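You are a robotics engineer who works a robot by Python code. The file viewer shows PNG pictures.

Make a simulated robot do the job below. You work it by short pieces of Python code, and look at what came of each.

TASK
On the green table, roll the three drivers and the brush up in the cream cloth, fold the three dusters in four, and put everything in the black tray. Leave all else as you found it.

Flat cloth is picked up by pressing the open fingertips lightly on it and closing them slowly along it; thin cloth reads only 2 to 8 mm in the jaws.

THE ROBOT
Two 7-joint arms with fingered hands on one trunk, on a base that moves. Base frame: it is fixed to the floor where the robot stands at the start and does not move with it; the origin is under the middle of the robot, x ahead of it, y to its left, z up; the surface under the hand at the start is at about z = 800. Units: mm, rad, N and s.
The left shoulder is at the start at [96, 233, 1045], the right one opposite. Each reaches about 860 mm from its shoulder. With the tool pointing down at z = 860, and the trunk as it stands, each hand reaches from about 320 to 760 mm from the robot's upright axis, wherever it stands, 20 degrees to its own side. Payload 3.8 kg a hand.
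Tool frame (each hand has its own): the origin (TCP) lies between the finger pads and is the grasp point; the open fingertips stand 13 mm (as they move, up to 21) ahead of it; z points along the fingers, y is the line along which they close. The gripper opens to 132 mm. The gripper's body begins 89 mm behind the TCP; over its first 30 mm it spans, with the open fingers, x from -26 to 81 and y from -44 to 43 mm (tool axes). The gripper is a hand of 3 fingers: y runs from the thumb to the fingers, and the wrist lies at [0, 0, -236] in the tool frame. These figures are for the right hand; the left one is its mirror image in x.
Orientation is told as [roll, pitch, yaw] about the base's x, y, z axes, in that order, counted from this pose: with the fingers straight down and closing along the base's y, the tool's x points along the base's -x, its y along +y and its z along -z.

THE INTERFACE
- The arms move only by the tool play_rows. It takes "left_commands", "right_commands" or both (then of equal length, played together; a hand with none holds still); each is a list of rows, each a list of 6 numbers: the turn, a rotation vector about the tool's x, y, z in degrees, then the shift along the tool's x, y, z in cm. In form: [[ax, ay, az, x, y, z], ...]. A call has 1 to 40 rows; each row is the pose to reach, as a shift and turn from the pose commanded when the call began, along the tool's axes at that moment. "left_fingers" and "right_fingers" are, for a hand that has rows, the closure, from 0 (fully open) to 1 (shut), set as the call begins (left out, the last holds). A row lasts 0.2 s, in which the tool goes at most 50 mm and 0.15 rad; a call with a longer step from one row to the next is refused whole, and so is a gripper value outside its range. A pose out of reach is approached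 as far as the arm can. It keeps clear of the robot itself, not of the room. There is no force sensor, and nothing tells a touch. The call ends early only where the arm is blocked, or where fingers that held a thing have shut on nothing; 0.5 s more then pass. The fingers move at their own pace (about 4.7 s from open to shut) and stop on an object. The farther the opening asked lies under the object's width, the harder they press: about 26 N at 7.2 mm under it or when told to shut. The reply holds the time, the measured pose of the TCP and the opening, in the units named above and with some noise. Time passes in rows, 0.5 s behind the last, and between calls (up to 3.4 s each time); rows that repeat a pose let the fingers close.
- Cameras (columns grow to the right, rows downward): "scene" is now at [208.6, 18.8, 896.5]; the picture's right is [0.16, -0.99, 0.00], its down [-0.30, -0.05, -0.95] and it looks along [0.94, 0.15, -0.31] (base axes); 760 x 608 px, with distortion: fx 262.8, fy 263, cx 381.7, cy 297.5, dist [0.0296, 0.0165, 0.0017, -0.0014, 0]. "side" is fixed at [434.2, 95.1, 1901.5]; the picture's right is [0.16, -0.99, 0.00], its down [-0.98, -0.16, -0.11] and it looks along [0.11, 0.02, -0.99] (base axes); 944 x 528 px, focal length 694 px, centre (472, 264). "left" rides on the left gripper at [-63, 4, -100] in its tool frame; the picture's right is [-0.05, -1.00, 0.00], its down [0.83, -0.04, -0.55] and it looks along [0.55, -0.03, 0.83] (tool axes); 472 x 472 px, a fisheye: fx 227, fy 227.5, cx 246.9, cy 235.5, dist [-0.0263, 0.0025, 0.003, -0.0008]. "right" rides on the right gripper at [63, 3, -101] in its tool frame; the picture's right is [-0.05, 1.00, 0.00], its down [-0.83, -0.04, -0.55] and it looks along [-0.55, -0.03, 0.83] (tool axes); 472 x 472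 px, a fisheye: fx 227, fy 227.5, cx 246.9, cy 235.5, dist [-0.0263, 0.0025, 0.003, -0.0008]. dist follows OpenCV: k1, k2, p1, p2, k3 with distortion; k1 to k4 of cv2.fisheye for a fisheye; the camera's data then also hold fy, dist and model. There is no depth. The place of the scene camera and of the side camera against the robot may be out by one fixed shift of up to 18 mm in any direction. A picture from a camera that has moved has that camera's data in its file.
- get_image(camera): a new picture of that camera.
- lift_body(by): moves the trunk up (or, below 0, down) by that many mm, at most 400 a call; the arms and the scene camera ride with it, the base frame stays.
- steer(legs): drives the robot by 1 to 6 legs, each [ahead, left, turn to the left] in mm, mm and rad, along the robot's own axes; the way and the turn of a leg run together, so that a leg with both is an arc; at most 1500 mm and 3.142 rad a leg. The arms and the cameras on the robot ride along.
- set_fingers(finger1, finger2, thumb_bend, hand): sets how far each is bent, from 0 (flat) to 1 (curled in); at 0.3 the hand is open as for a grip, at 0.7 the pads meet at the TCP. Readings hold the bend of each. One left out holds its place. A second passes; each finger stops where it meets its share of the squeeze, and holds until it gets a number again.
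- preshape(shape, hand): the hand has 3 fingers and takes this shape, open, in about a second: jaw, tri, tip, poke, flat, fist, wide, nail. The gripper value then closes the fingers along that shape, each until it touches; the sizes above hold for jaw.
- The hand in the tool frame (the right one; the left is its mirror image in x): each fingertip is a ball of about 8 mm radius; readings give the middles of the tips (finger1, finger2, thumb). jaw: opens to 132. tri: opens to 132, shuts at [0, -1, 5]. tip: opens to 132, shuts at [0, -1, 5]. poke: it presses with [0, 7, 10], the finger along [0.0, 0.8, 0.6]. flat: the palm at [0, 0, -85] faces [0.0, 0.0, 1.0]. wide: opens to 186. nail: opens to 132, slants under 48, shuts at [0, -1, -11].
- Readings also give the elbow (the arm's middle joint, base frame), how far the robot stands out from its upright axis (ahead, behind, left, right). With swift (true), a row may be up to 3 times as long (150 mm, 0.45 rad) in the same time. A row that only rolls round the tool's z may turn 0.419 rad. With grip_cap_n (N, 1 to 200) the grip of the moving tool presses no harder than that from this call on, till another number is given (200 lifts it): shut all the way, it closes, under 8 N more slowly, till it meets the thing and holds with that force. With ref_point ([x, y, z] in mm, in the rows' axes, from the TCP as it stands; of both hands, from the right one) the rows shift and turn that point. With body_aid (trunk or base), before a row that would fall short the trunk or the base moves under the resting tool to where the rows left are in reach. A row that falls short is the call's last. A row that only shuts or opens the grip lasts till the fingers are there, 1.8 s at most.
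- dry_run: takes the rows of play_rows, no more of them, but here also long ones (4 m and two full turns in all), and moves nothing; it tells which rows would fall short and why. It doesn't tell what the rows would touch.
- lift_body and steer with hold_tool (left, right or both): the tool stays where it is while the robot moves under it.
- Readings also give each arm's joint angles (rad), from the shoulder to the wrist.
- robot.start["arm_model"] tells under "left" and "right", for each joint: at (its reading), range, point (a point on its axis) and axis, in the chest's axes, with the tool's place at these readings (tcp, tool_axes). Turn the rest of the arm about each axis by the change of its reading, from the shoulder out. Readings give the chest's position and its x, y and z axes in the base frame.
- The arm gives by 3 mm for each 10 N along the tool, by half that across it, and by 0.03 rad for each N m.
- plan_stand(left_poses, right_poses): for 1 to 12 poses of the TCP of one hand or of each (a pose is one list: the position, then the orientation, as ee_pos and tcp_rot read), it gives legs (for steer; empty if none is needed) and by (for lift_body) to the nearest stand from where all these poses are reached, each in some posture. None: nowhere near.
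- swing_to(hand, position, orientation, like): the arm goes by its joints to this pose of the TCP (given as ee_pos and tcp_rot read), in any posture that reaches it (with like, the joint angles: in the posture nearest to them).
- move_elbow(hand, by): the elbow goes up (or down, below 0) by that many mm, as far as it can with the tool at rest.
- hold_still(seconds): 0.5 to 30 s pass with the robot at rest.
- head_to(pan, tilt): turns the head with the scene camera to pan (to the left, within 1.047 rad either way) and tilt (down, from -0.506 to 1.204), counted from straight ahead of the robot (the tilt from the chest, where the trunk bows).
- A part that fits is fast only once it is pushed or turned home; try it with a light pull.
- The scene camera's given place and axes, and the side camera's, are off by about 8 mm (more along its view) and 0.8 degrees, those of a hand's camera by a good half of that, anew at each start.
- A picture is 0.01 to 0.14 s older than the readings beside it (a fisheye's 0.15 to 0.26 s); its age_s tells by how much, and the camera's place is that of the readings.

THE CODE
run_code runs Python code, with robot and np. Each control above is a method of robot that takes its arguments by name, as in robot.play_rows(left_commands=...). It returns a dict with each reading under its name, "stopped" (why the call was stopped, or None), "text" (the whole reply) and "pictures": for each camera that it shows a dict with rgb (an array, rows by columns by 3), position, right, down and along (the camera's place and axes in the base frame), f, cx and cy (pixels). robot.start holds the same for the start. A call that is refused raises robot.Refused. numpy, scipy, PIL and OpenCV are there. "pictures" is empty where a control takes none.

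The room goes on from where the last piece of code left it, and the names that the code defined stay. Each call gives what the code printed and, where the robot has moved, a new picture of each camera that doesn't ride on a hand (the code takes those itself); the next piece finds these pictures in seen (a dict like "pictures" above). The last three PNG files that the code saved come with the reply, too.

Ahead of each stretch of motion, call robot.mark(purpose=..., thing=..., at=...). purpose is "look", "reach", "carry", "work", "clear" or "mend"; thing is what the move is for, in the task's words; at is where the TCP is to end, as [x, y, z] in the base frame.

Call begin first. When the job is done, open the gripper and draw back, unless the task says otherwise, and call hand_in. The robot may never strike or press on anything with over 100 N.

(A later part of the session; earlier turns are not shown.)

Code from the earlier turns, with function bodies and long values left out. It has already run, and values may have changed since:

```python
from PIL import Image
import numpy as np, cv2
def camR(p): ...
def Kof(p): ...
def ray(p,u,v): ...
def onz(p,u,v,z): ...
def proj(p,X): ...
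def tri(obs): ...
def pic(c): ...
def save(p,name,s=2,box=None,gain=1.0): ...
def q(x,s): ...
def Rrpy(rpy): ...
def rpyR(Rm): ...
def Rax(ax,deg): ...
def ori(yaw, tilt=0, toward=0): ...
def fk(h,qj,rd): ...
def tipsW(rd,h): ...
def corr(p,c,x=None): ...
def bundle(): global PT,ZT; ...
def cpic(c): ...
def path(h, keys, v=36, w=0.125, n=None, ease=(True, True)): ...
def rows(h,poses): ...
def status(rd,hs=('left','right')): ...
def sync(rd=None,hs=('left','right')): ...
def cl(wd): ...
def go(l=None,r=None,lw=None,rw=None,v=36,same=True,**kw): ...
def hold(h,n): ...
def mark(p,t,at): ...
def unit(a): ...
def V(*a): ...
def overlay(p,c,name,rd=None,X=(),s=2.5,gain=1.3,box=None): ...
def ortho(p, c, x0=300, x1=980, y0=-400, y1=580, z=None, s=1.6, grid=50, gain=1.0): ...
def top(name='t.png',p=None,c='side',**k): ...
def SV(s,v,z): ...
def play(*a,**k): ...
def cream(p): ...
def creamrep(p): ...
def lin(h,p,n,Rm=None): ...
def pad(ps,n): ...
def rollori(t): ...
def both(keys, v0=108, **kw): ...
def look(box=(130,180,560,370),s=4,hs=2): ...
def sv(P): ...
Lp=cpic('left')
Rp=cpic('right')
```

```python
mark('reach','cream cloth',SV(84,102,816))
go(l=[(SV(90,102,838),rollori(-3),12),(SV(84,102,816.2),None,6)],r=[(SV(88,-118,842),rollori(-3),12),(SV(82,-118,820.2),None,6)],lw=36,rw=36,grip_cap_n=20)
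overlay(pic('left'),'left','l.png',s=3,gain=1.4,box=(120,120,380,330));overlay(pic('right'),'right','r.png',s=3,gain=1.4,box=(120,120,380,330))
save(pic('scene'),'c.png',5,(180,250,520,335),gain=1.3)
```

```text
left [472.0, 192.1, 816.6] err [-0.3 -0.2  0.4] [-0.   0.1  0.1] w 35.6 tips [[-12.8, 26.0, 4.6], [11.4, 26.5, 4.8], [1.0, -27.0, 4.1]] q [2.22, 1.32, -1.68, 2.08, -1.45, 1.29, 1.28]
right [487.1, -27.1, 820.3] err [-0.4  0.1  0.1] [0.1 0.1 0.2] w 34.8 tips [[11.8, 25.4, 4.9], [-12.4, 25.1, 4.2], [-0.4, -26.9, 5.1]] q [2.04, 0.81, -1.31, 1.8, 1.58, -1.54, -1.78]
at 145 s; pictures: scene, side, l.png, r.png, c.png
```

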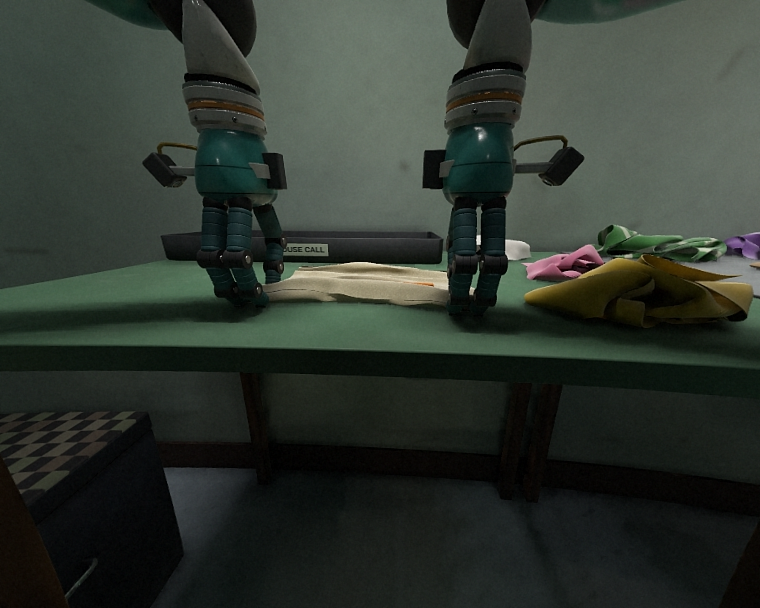

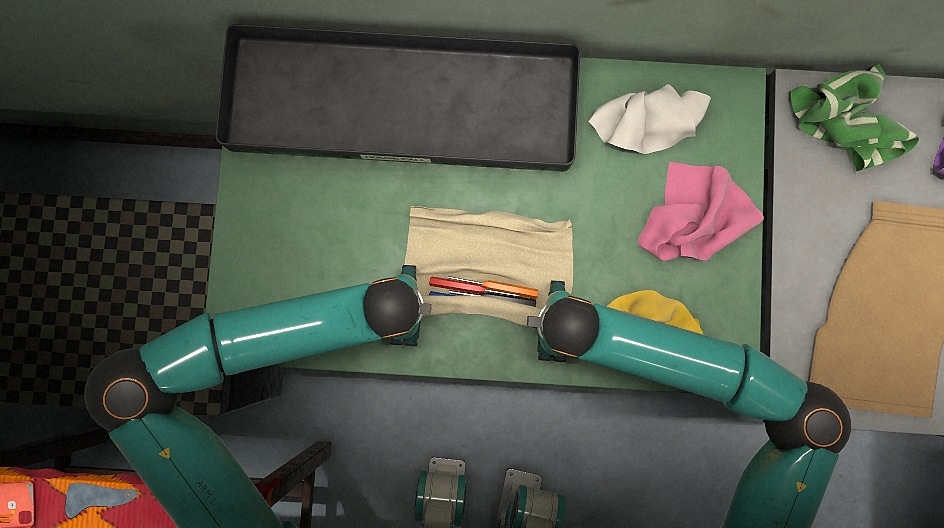

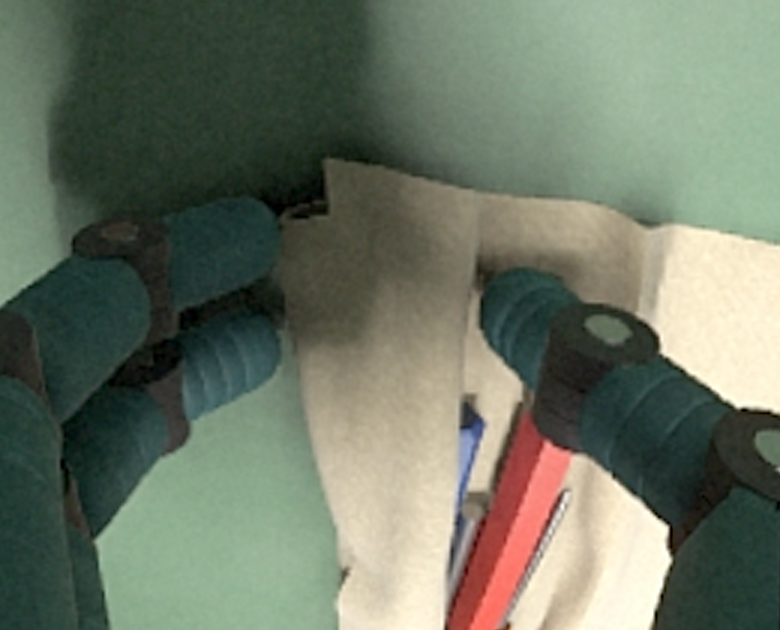

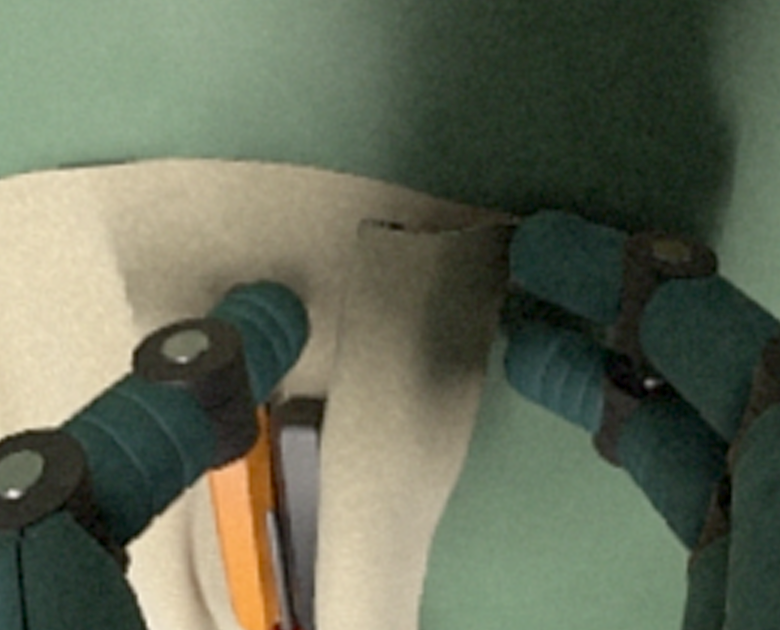

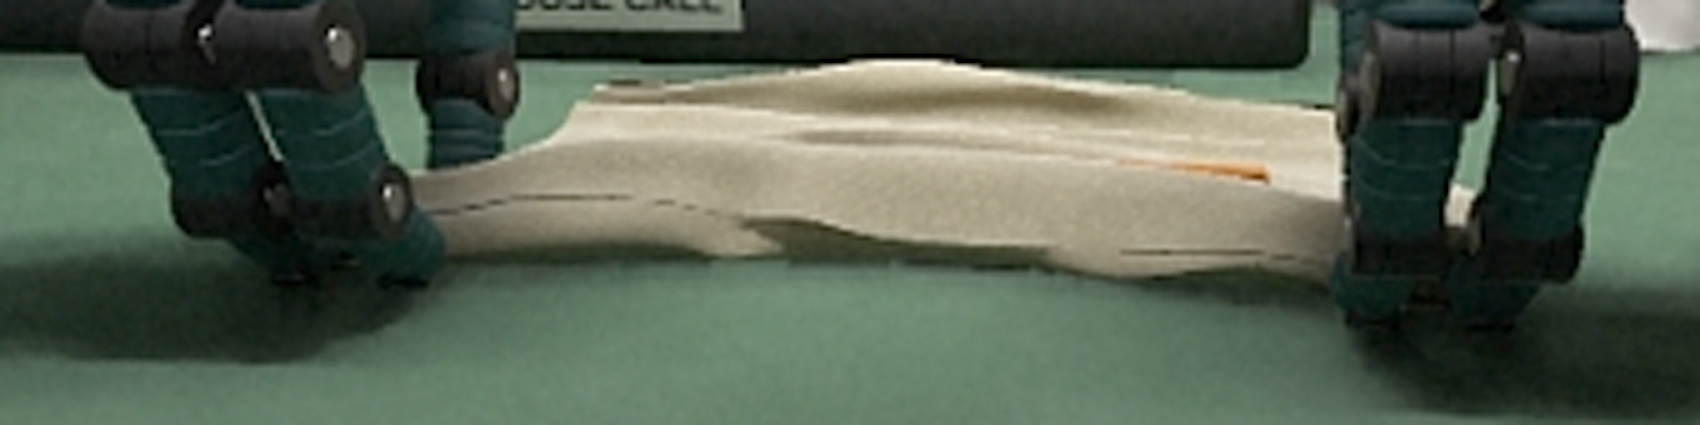

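```python
mark('work','cream cloth',SV(85,102,838))
play(pad(lin('left',SV(67,102,816.2),6),2),pad(lin('right',SV(65,-118,819.8),6),2),lw=0,rw=0,grip_cap_n=20)
overlay(pic('left'),'left','l0.png',s=3,gain=1.4,box=(120,120,380,330));overlay(pic('right'),'right','r0.png',s=3,gain=1.4,box=(120,120,380,330))
go(l=[(SV(70,102,828),None,6),(SV(84,102,840),rollori(0),6)],r=[(SV(69,-118,831.5),None,6),(SV(84,-118,843.5),rollori(0),6)])
overlay(pic('left'),'left','l1.png',s=3,gain=1.4,box=(120,120,380,330));overlay(pic('right'),'right','r1.png',s=3,gain=1.4,box=(120,120,380,330))
def sheet(names,out,cols=2):
    ims=[np.array(Image.open(n)) for n in names];h=max(i.shape[0] for i in ims);w=max(i.shape[1] for i in ims)
    A=np.zeros((h*int(np.ceil(len(ims)/cols)),w*cols,3),np.uint8)
    for k,i in enumerate(ims): A[k//cols*h:k//cols*h+i.shape[0],k%cols*w:k%cols*w+i.shape[1]]=i
    import os
    for n in names: os.remove(n)
    Image.fromarray(A).save(out)
sheet(['l0.png','r0.png','l1.png','r1.png'],'h.png')
save(pic('scene'),'c.png',5,(180,230,520,335),gain=1.3)
```

```text
left [455.4, 190.7, 817.2] err [ 0.1 -0.3  1. ] [-0.   0.   0.1] w 0.0 tips [[-12.1, 6.5, 6.4], [12.1, 6.9, 5.9], [0.0, -7.0, 5.1]] q [2.25, 1.34, -1.7, 2.14, -1.46, 1.28, 1.32]
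right [470.7, -28.1, 820.2] err [0.1 0.4 0.4] [0.1 0.1 0.1] w 0.0 tips [[11.6, 6.1, 5.3], [-11.9, 5.4, 5.5], [0.1, -6.8, 4.9]] q [2.06, 0.83, -1.33, 1.87, 1.59, -1.52, -1.73]
left [473.0, 191.9, 840.0] err [ 0.7 -0.4  0. ] [-0.2 -0.1 -0. ] w 0.0 tips [[-12.1, 6.5, 6.4], [12.1, 6.1, 5.6], [0.0, -5.6, 4.9]] q [2.27, 1.32, -1.67, 2.02, -1.35, 1.34, 1.22]
right [489.7, -26.7, 843.4] err [ 0.2  0.3 -0.1] [ 0.  -0.2  0.2] w 0.0 tips [[11.6, 6.1, 5.3], [-11.9, 5.4, 5.5], [0.1, -6.8, 4.9]] q [2.09, 0.81, -1.3, 1.74, 1.67, -1.58, -1.83]
at 149 s; pictures: scene, side, h.png, c.png
```

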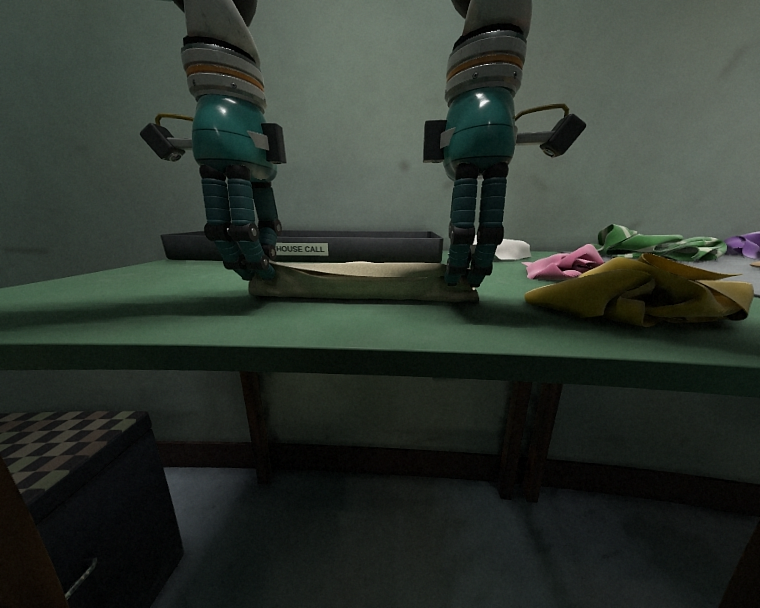

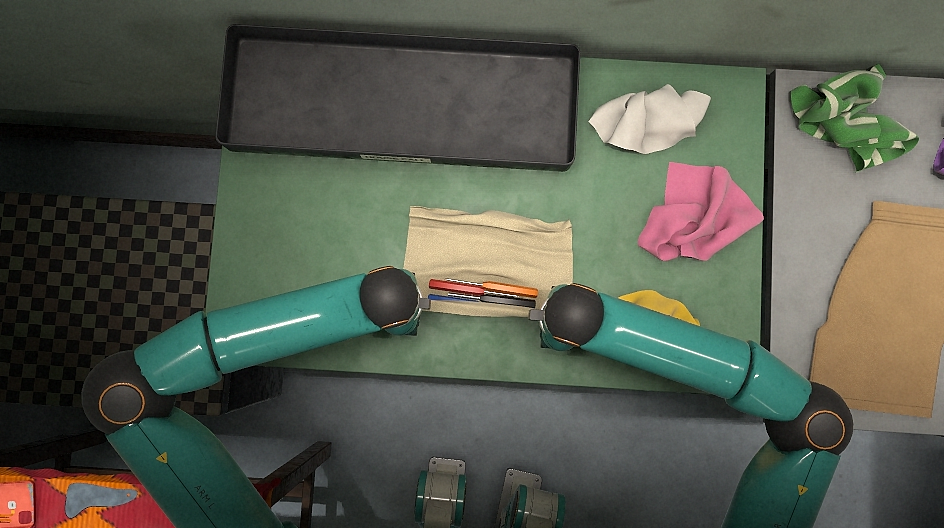

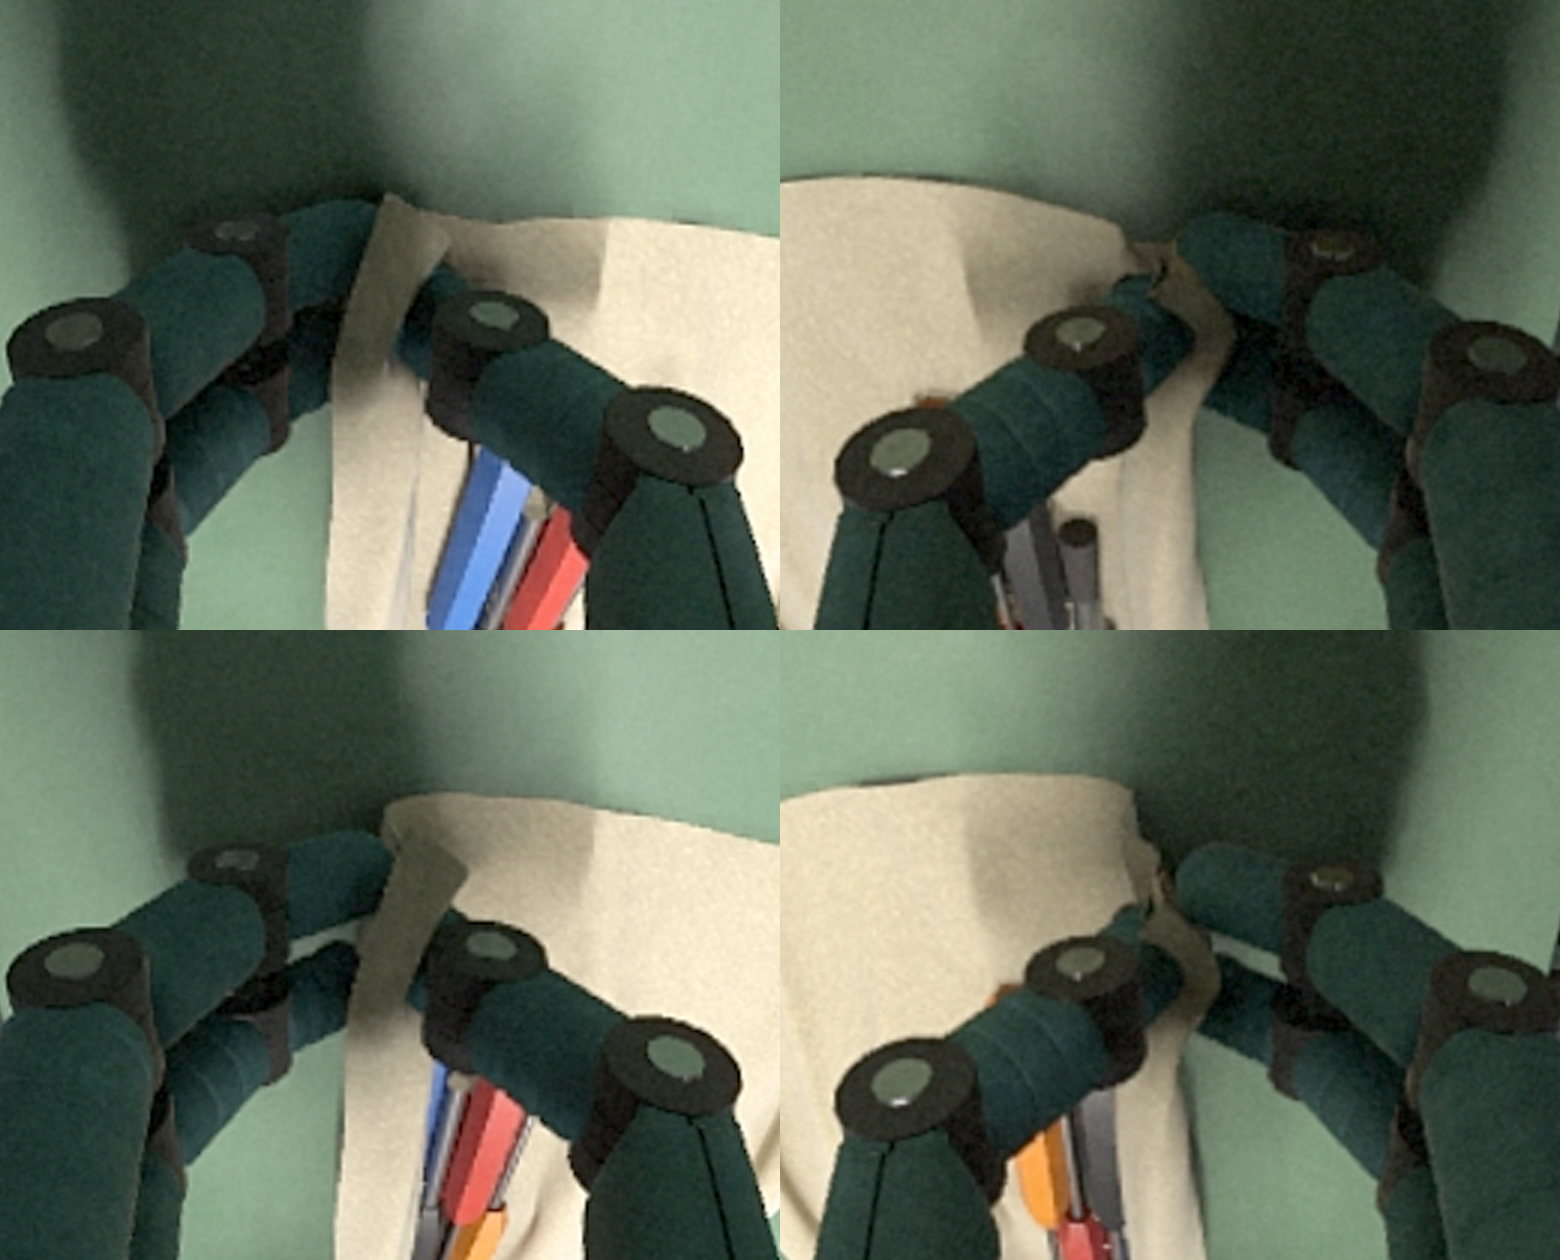

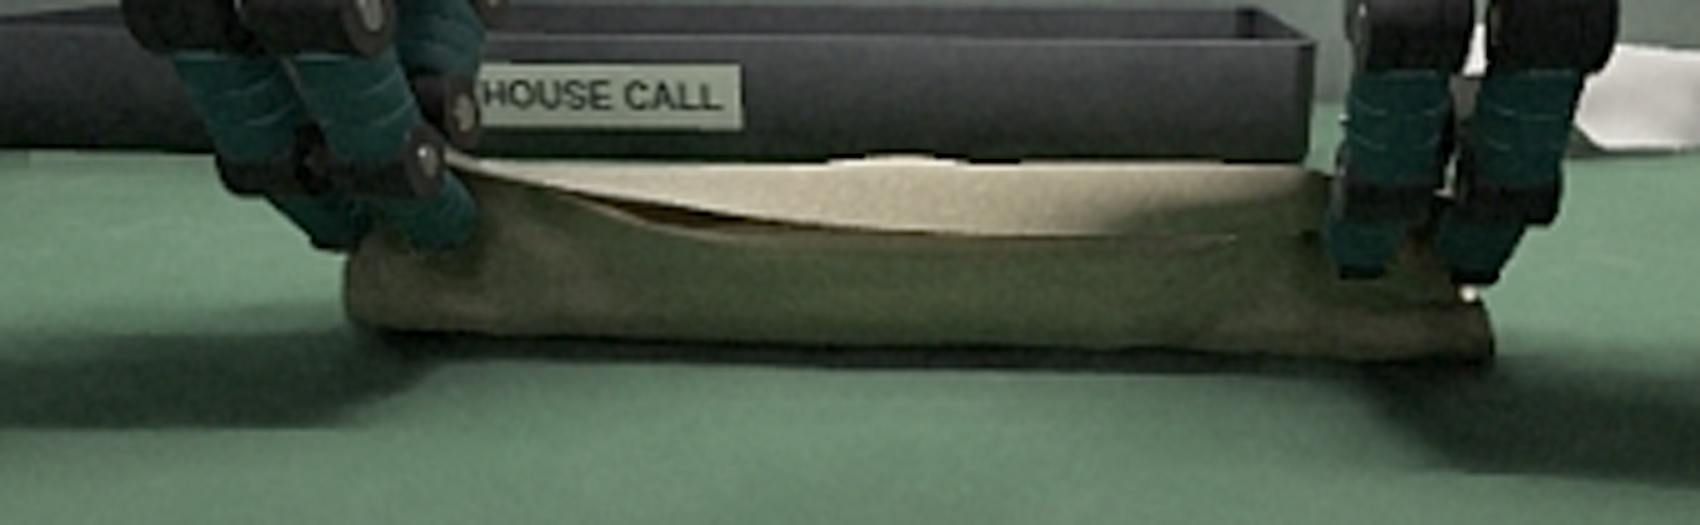

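```python
mark('work','cream cloth',SV(145,102,831))
go(l=[(SV(104,102,848),rollori(8),7),(SV(127,102,845),rollori(18),7),(SV(145,102,832),rollori(27),6)],r=[(SV(104,-118,851.5),rollori(8),7),(SV(127,-118,848.5),rollori(18),7),(SV(145,-118,835.5),rollori(25),6)])
overlay(pic('left'),'left','l.png',s=3,gain=1.3,box=(120,120,380,400));overlay(pic('right'),'right','r.png',s=3,gain=1.3,box=(120,120,380,400));sheet(['l.png','r.png'],'h.png')
save(pic('scene'),'c.png',6,(220,230,500,325),gain=1.2)
top('t.png',x0=450,x1=700,y0=-120,y1=300,s=3,z=815)
```

```text
left [533.3, 196.6, 832.5] err [ 0.2 -0.5  0.5] [ 0.  -0.3  0.1] w 0.0 tips [[-12.1, 6.5, 6.4], [12.1, 6.1, 5.6], [0.0, -5.6, 4.9]] q [2.15, 0.98, -1.68, 1.21, -0.98, 1.72, 0.73]
right [550.5, -22.0, 835.0] err [ 0.1  0.2 -0.5] [-0.1  0.1  0.1] w 0.0 tips [[11.6, 6.1, 5.3], [-11.9, 5.4, 5.5], [0.1, -6.8, 4.9]] q [2.09, 0.45, -1.31, 0.78, 1.87, -1.91, -2.39]
at 151 s; pictures: scene, side, h.png, c.png, t.png
```

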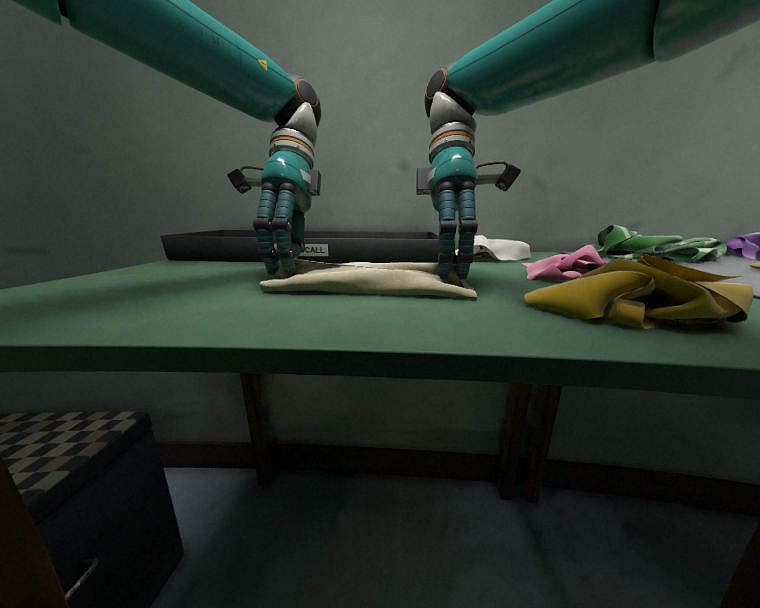

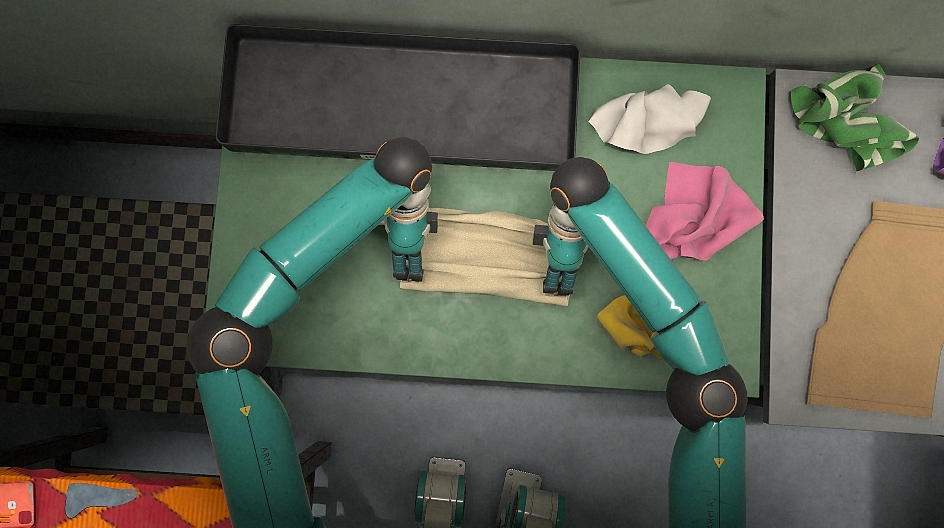

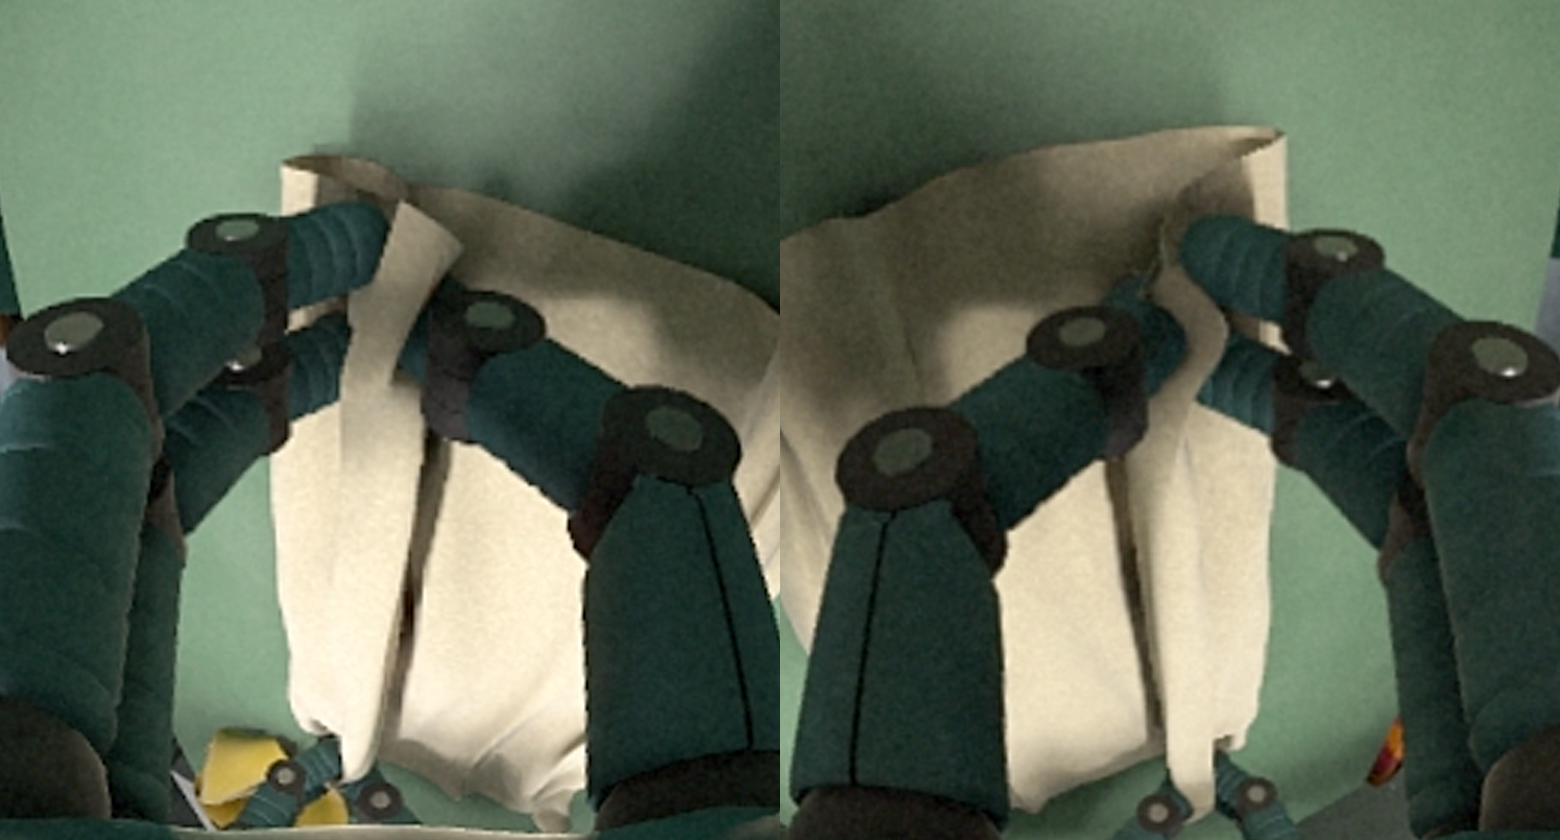

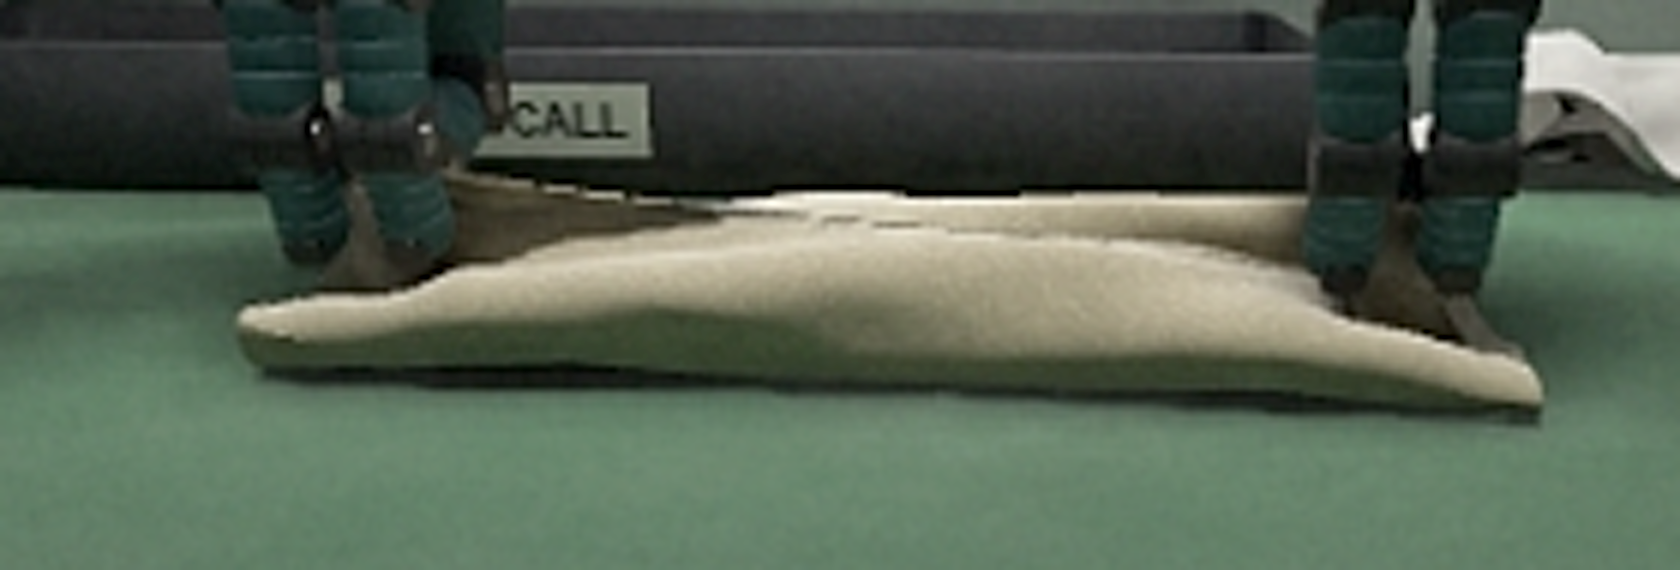

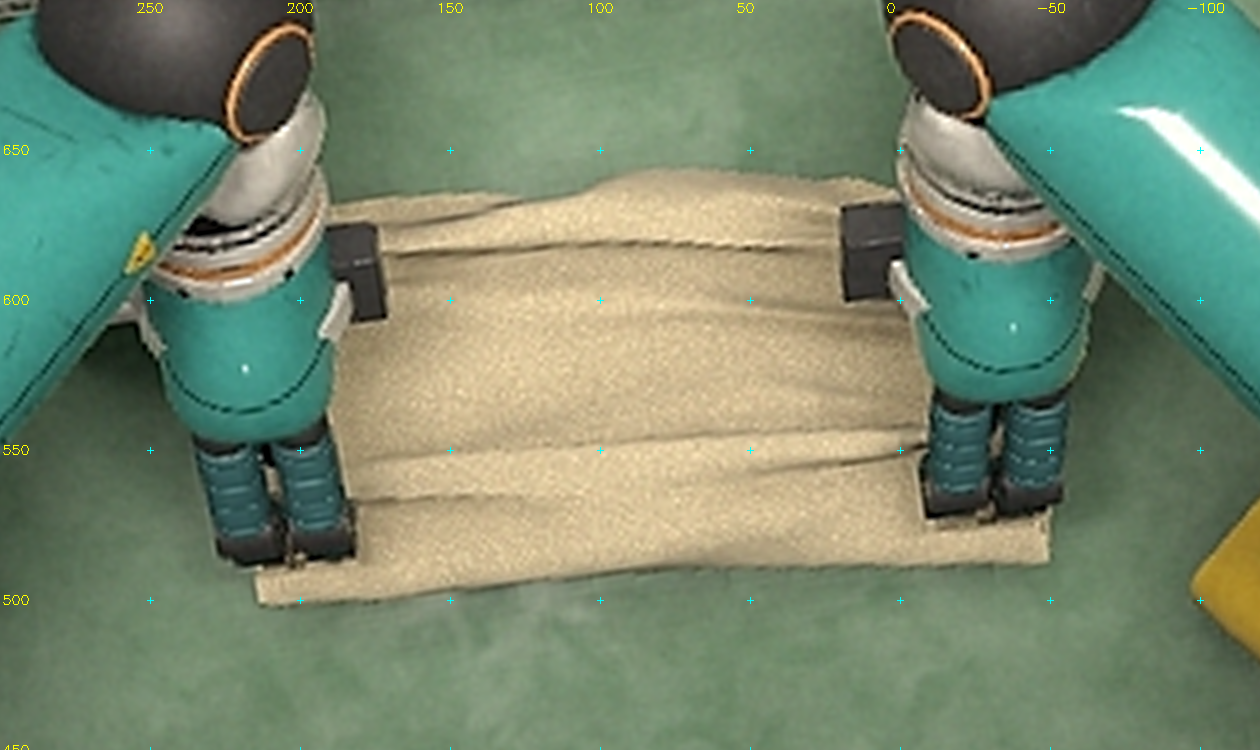

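```python
mark('work','cream cloth',SV(152,102,824))
go(l=[(SV(153,102,824),rollori(25),4)],r=[(SV(153,-118,827.5),rollori(23),4)],quiet=True)
mark('clear','cream cloth',SV(232,95,846))
play(hold('left',3),hold('right',3),lw=20,rw=20,quiet=True)
go(l=[(SV(170,102,846),rollori(14),9),(SV(205,99,856),rollori(2),14),(SV(232,96,846),rollori(-10),12)],r=[(SV(170,-118,849.5),rollori(14),9),(SV(205,-114,859.5),rollori(2),14),(SV(235,-108,849.5),rollori(-10),12)])
overlay(pic('left'),'left','l.png',s=2.5,gain=1.2);overlay(pic('right'),'right','r.png',s=2.5,gain=1.2)
top('t.png',x0=450,x1=700,y0=-120,y1=300,s=3,z=812)
```

```text
left [620.5, 198.0, 846.7] err [0.2 0.1 0.7] [-0.2  0.1 -0. ] w 20.0 tips [[-12.0, 17.8, 4.8], [12.0, 17.9, 4.9], [0.2, -18.9, 3.7]] q [2.24, 1.12, -1.68, 1.54, -1.43, 1.28, 0.96]
right [639.0, -5.1, 849.3] err [-0.3  0.1 -0.2] [-0.2  0.2 -0.1] w 20.6 tips [[11.4, 18.6, 5.0], [-12.0, 18.0, 4.6], [0.1, -18.7, 4.4]] q [2.15, 0.6, -1.36, 1.16, 1.54, -1.49, -2.19]
at 156 s; pictures: scene, side, l.png, r.png, t.png
```

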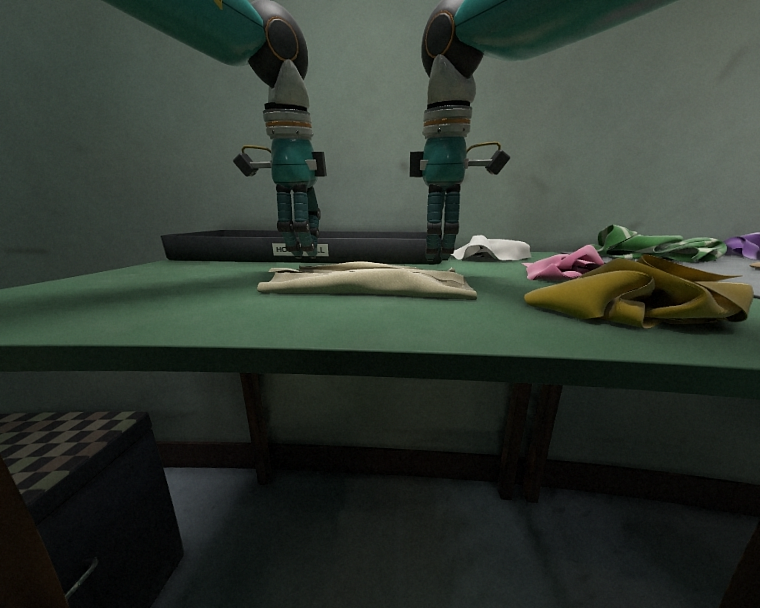

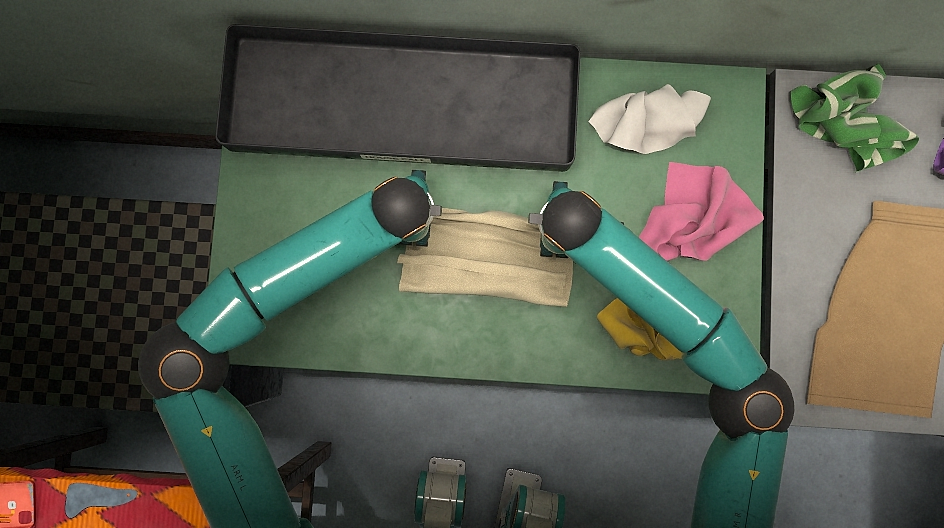

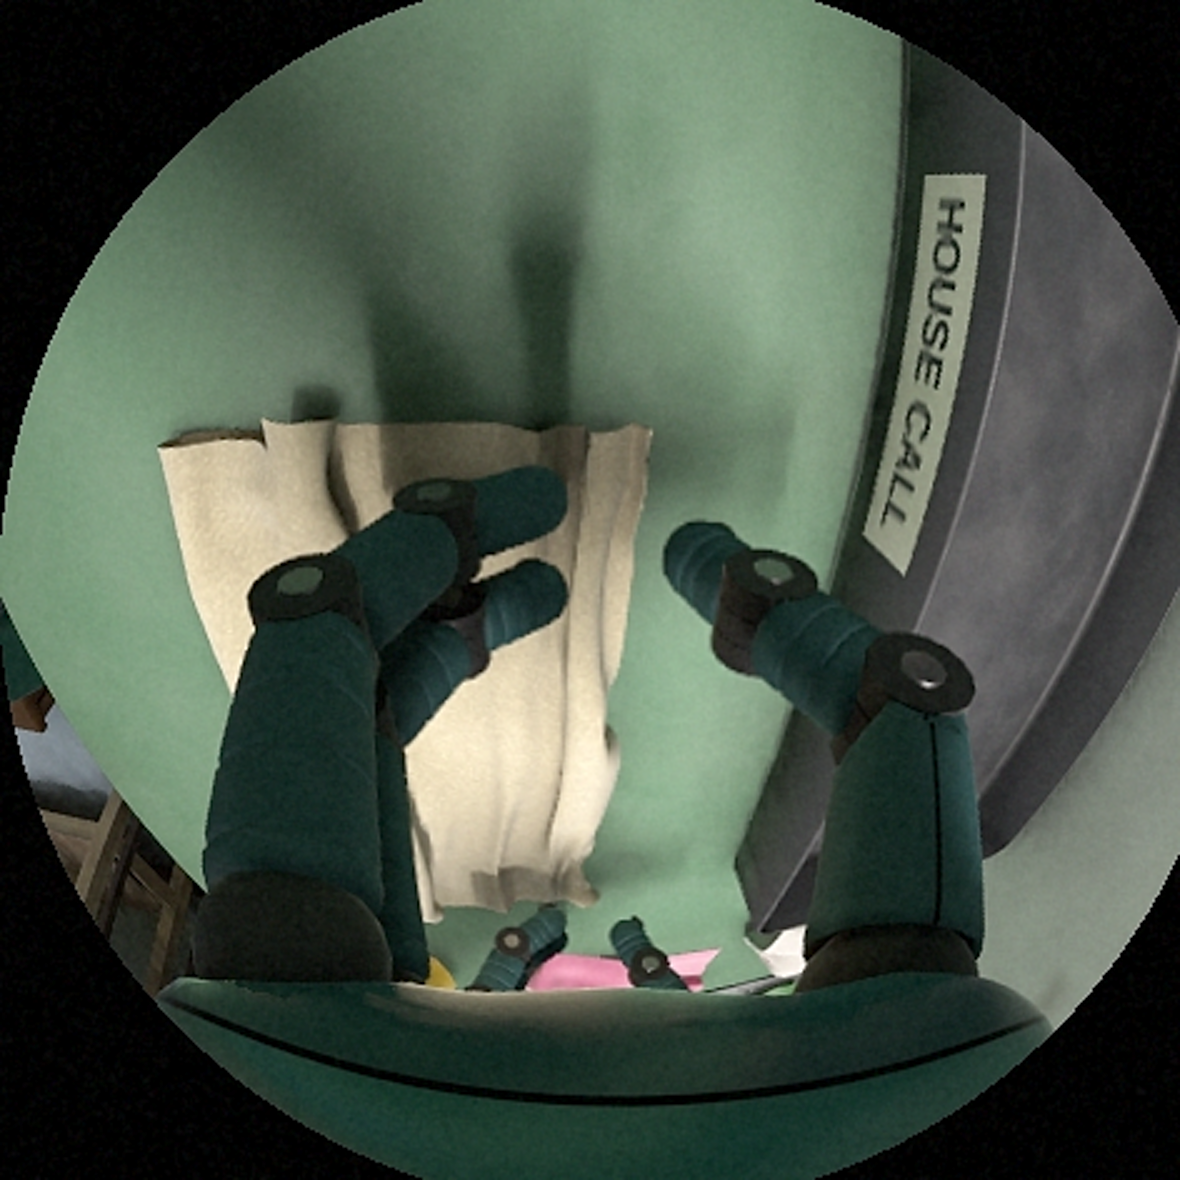

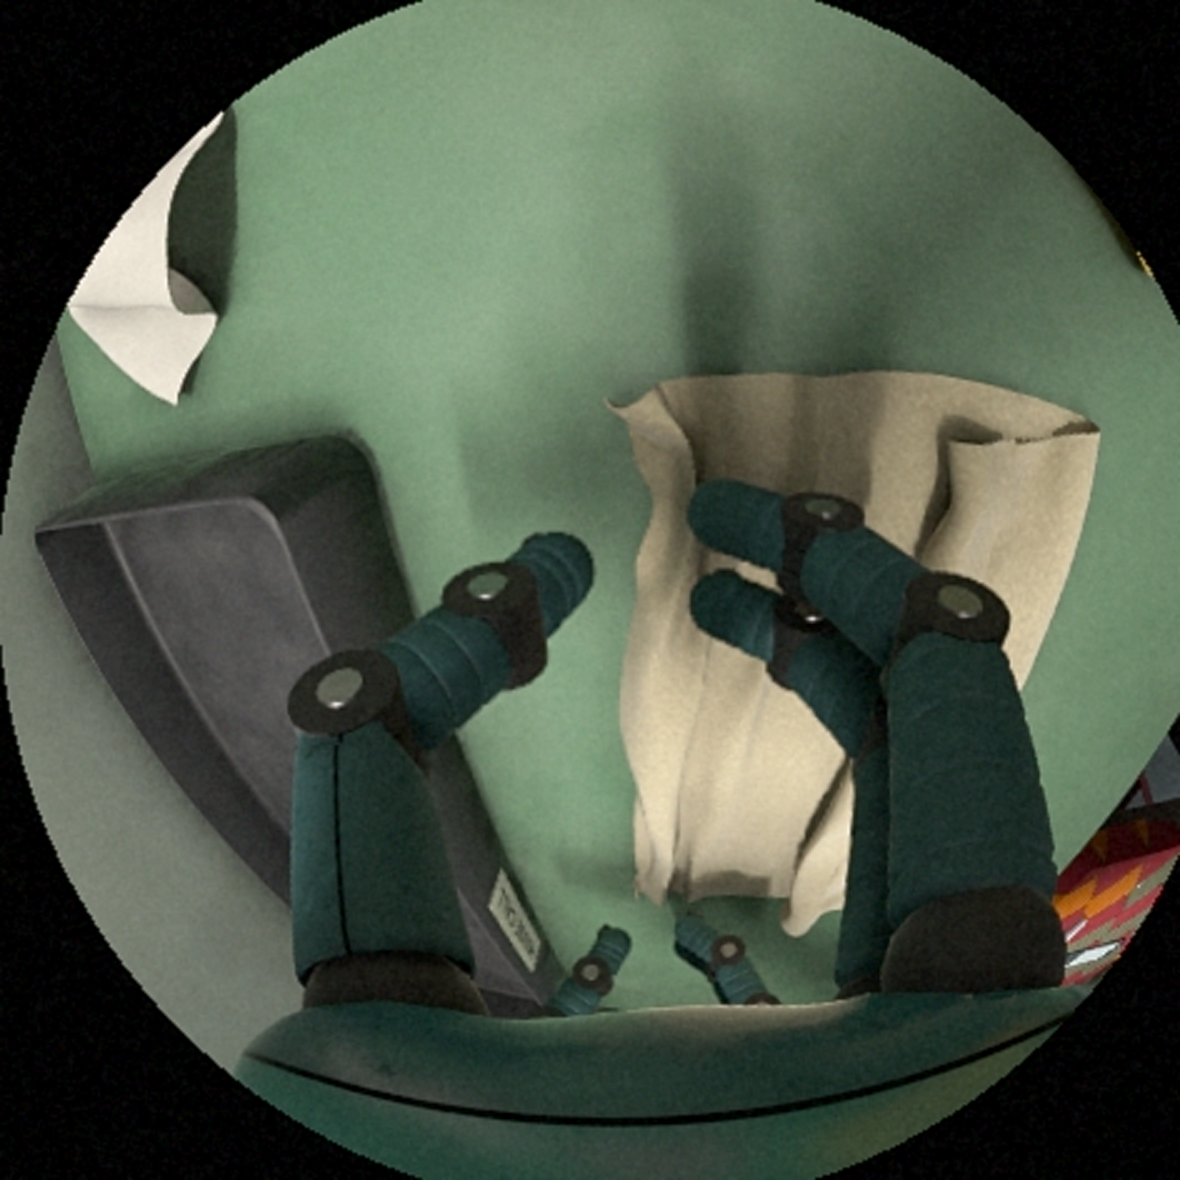

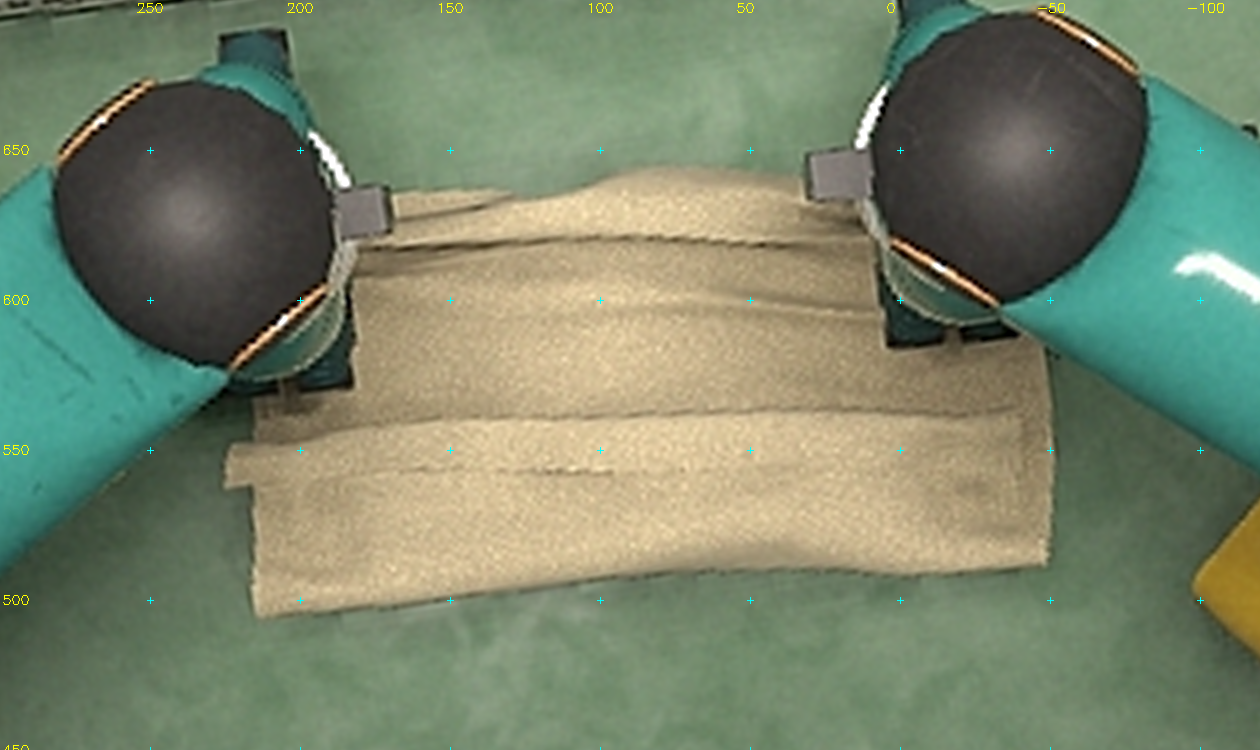

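```python
Lp=cpic('left');Rp=cpic('right')
eL=[sv(onz(Lp,*q(u,2.5),805)) for u in[(653,428),(640,520),(628,610)]];eR=[sv(onz(Rp,*q(u,2.5),809)) for u in[(607,402),(650,495),(635,570),(625,660)]]
print(eL,eR)
mark('mend','cream cloth',SV(288,97,822))
go(l=[(SV(249,96,832),rollori(-18),8),(SV(252,96,820.3),rollori(-20),5)],r=[(SV(241,-106,835.5),rollori(-18),8),(SV(243,-106,824),rollori(-20),5)])
overlay(pic('left'),'left','l0.png',s=3,gain=1.3,box=(120,120,380,330));overlay(pic('right'),'right','r0.png',s=3,gain=1.3,box=(120,120,380,330));sheet(['l0.png','r0.png'],'h.png')
```

```text
[array([249.4, 112.2, 805. ]), array([248. ,  84.5, 805. ]), array([246.8,  52.9, 805. ])] [array([ 250.7, -134.8,  809. ]), array([ 240.5, -108.4,  809. ]), array([245.7, -84.1, 809. ]), array([250.5, -48.9, 809. ])]
left [639.8, 199.5, 821.5] err [-0.4 -0.   1.2] [ 0.1 -0.1  0. ] w 19.8 tips [[-12.0, 17.8, 4.8], [12.0, 17.9, 4.9], [0.2, -18.9, 3.7]] q [2.22, 1.14, -1.74, 1.65, -1.65, 1.11, 1.12]
right [647.2, -2.6, 825.0] err [ 0.1 -0.   1. ] [ 0.1  0.1 -0.2] w 20.4 tips [[12.0, 16.7, 4.7], [-11.9, 16.8, 4.8], [0.1, -18.7, 4.4]] q [2.12, 0.66, -1.43, 1.35, 1.37, -1.33, -2.02]
at 159 s; pictures: scene, side, h.png
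```

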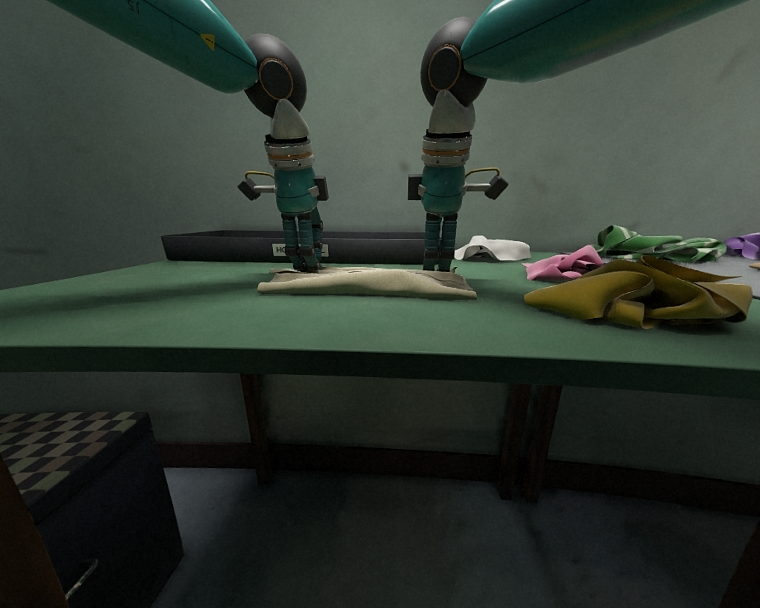

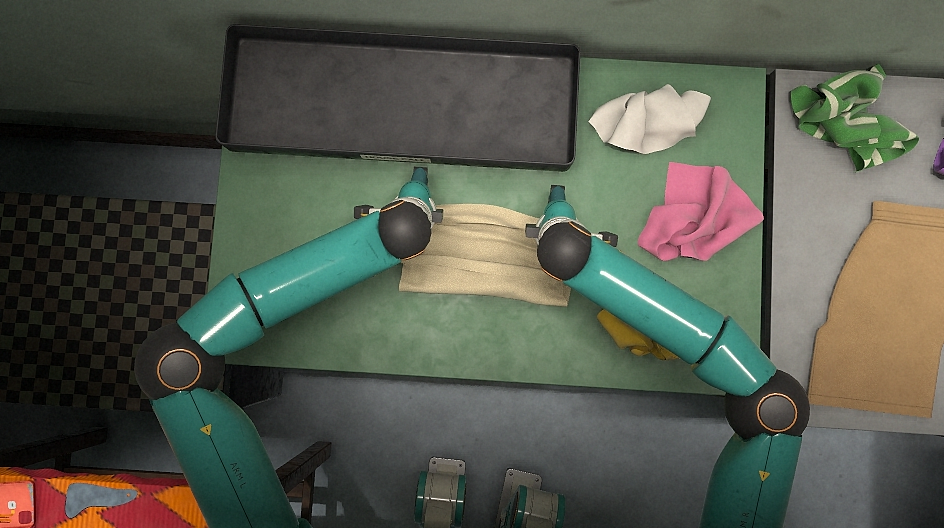

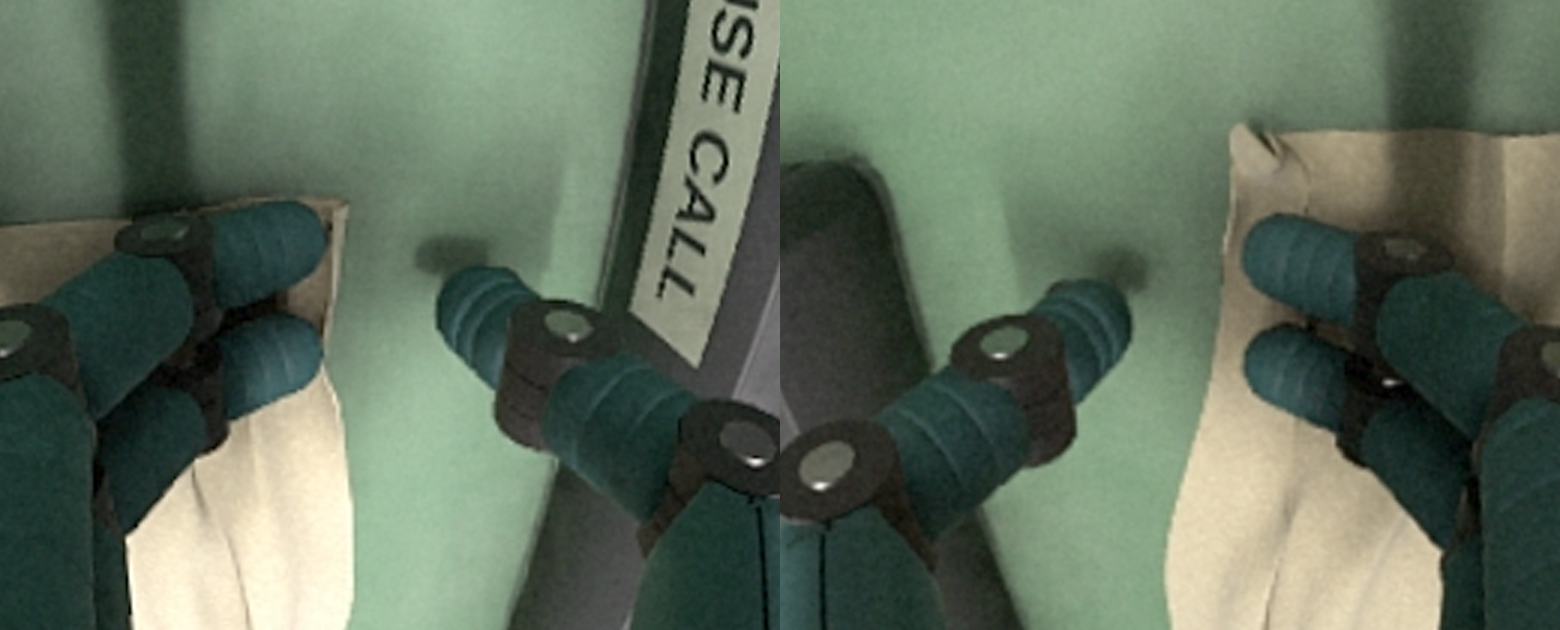

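```python
go(l=[(SV(274,97,819.6),rollori(-33),5)],r=[(SV(272,-108,823),rollori(-33),5)],lw=8,rw=8)
go(l=[(SV(268,97,836),rollori(-26),7),(SV(250,95,842),rollori(-6),8)],r=[(SV(268,-108,839.5),rollori(-26),7),(SV(252,-108,845.5),rollori(-6),8)],lw=32,rw=32)
overlay(pic('left'),'left','l.png',s=2.5,gain=1.2);overlay(pic('right'),'right','r.png',s=2.5,gain=1.2)
top('t.png',x0=450,x1=720,y0=-120,y1=300,s=3,z=812)
```

```text
left [661.5, 202.0, 820.6] err [-0.6 -0.2  1. ] [ 0.2  0.1 -0.1] w 8.4 tips [[-12.1, 11.6, 5.0], [11.4, 11.9, 3.8], [-0.1, -13.0, 4.1]] q [2.19, 1.17, -1.77, 1.76, -1.97, 1.02, 1.34]
right [675.3, -2.0, 824.3] err [-0.9  0.3  1.3] [ 0.2  0.  -0.1] w 9.2 tips [[12.4, 10.8, 5.0], [-11.4, 11.1, 5.4], [0.1, -12.9, 4.1]] q [2.1, 0.69, -1.48, 1.45, 1.12, -1.21, -1.86]
left [638.7, 198.0, 842.8] err [ 0.4 -0.4  0.8] [ 0.  -0.1 -0.1] w 33.2 tips [[-11.9, 23.3, 5.5], [12.3, 23.3, 5.0], [0.2, -25.4, 4.7]] q [2.24, 1.04, -1.7, 1.36, -1.34, 1.33, 0.84]
right [655.7, -3.6, 845.6] err [-0.5  0.3  0.1] [-0.   0.2  0.2] w 32.4 tips [[10.9, 23.5, 5.3], [-12.3, 24.1, 5.4], [-0.3, -25.0, 4.1]] q [2.16, 0.5, -1.36, 0.91, 1.59, -1.53, -2.35]
at 162 s; pictures: scene, side, l.png, r.png, t.png
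```

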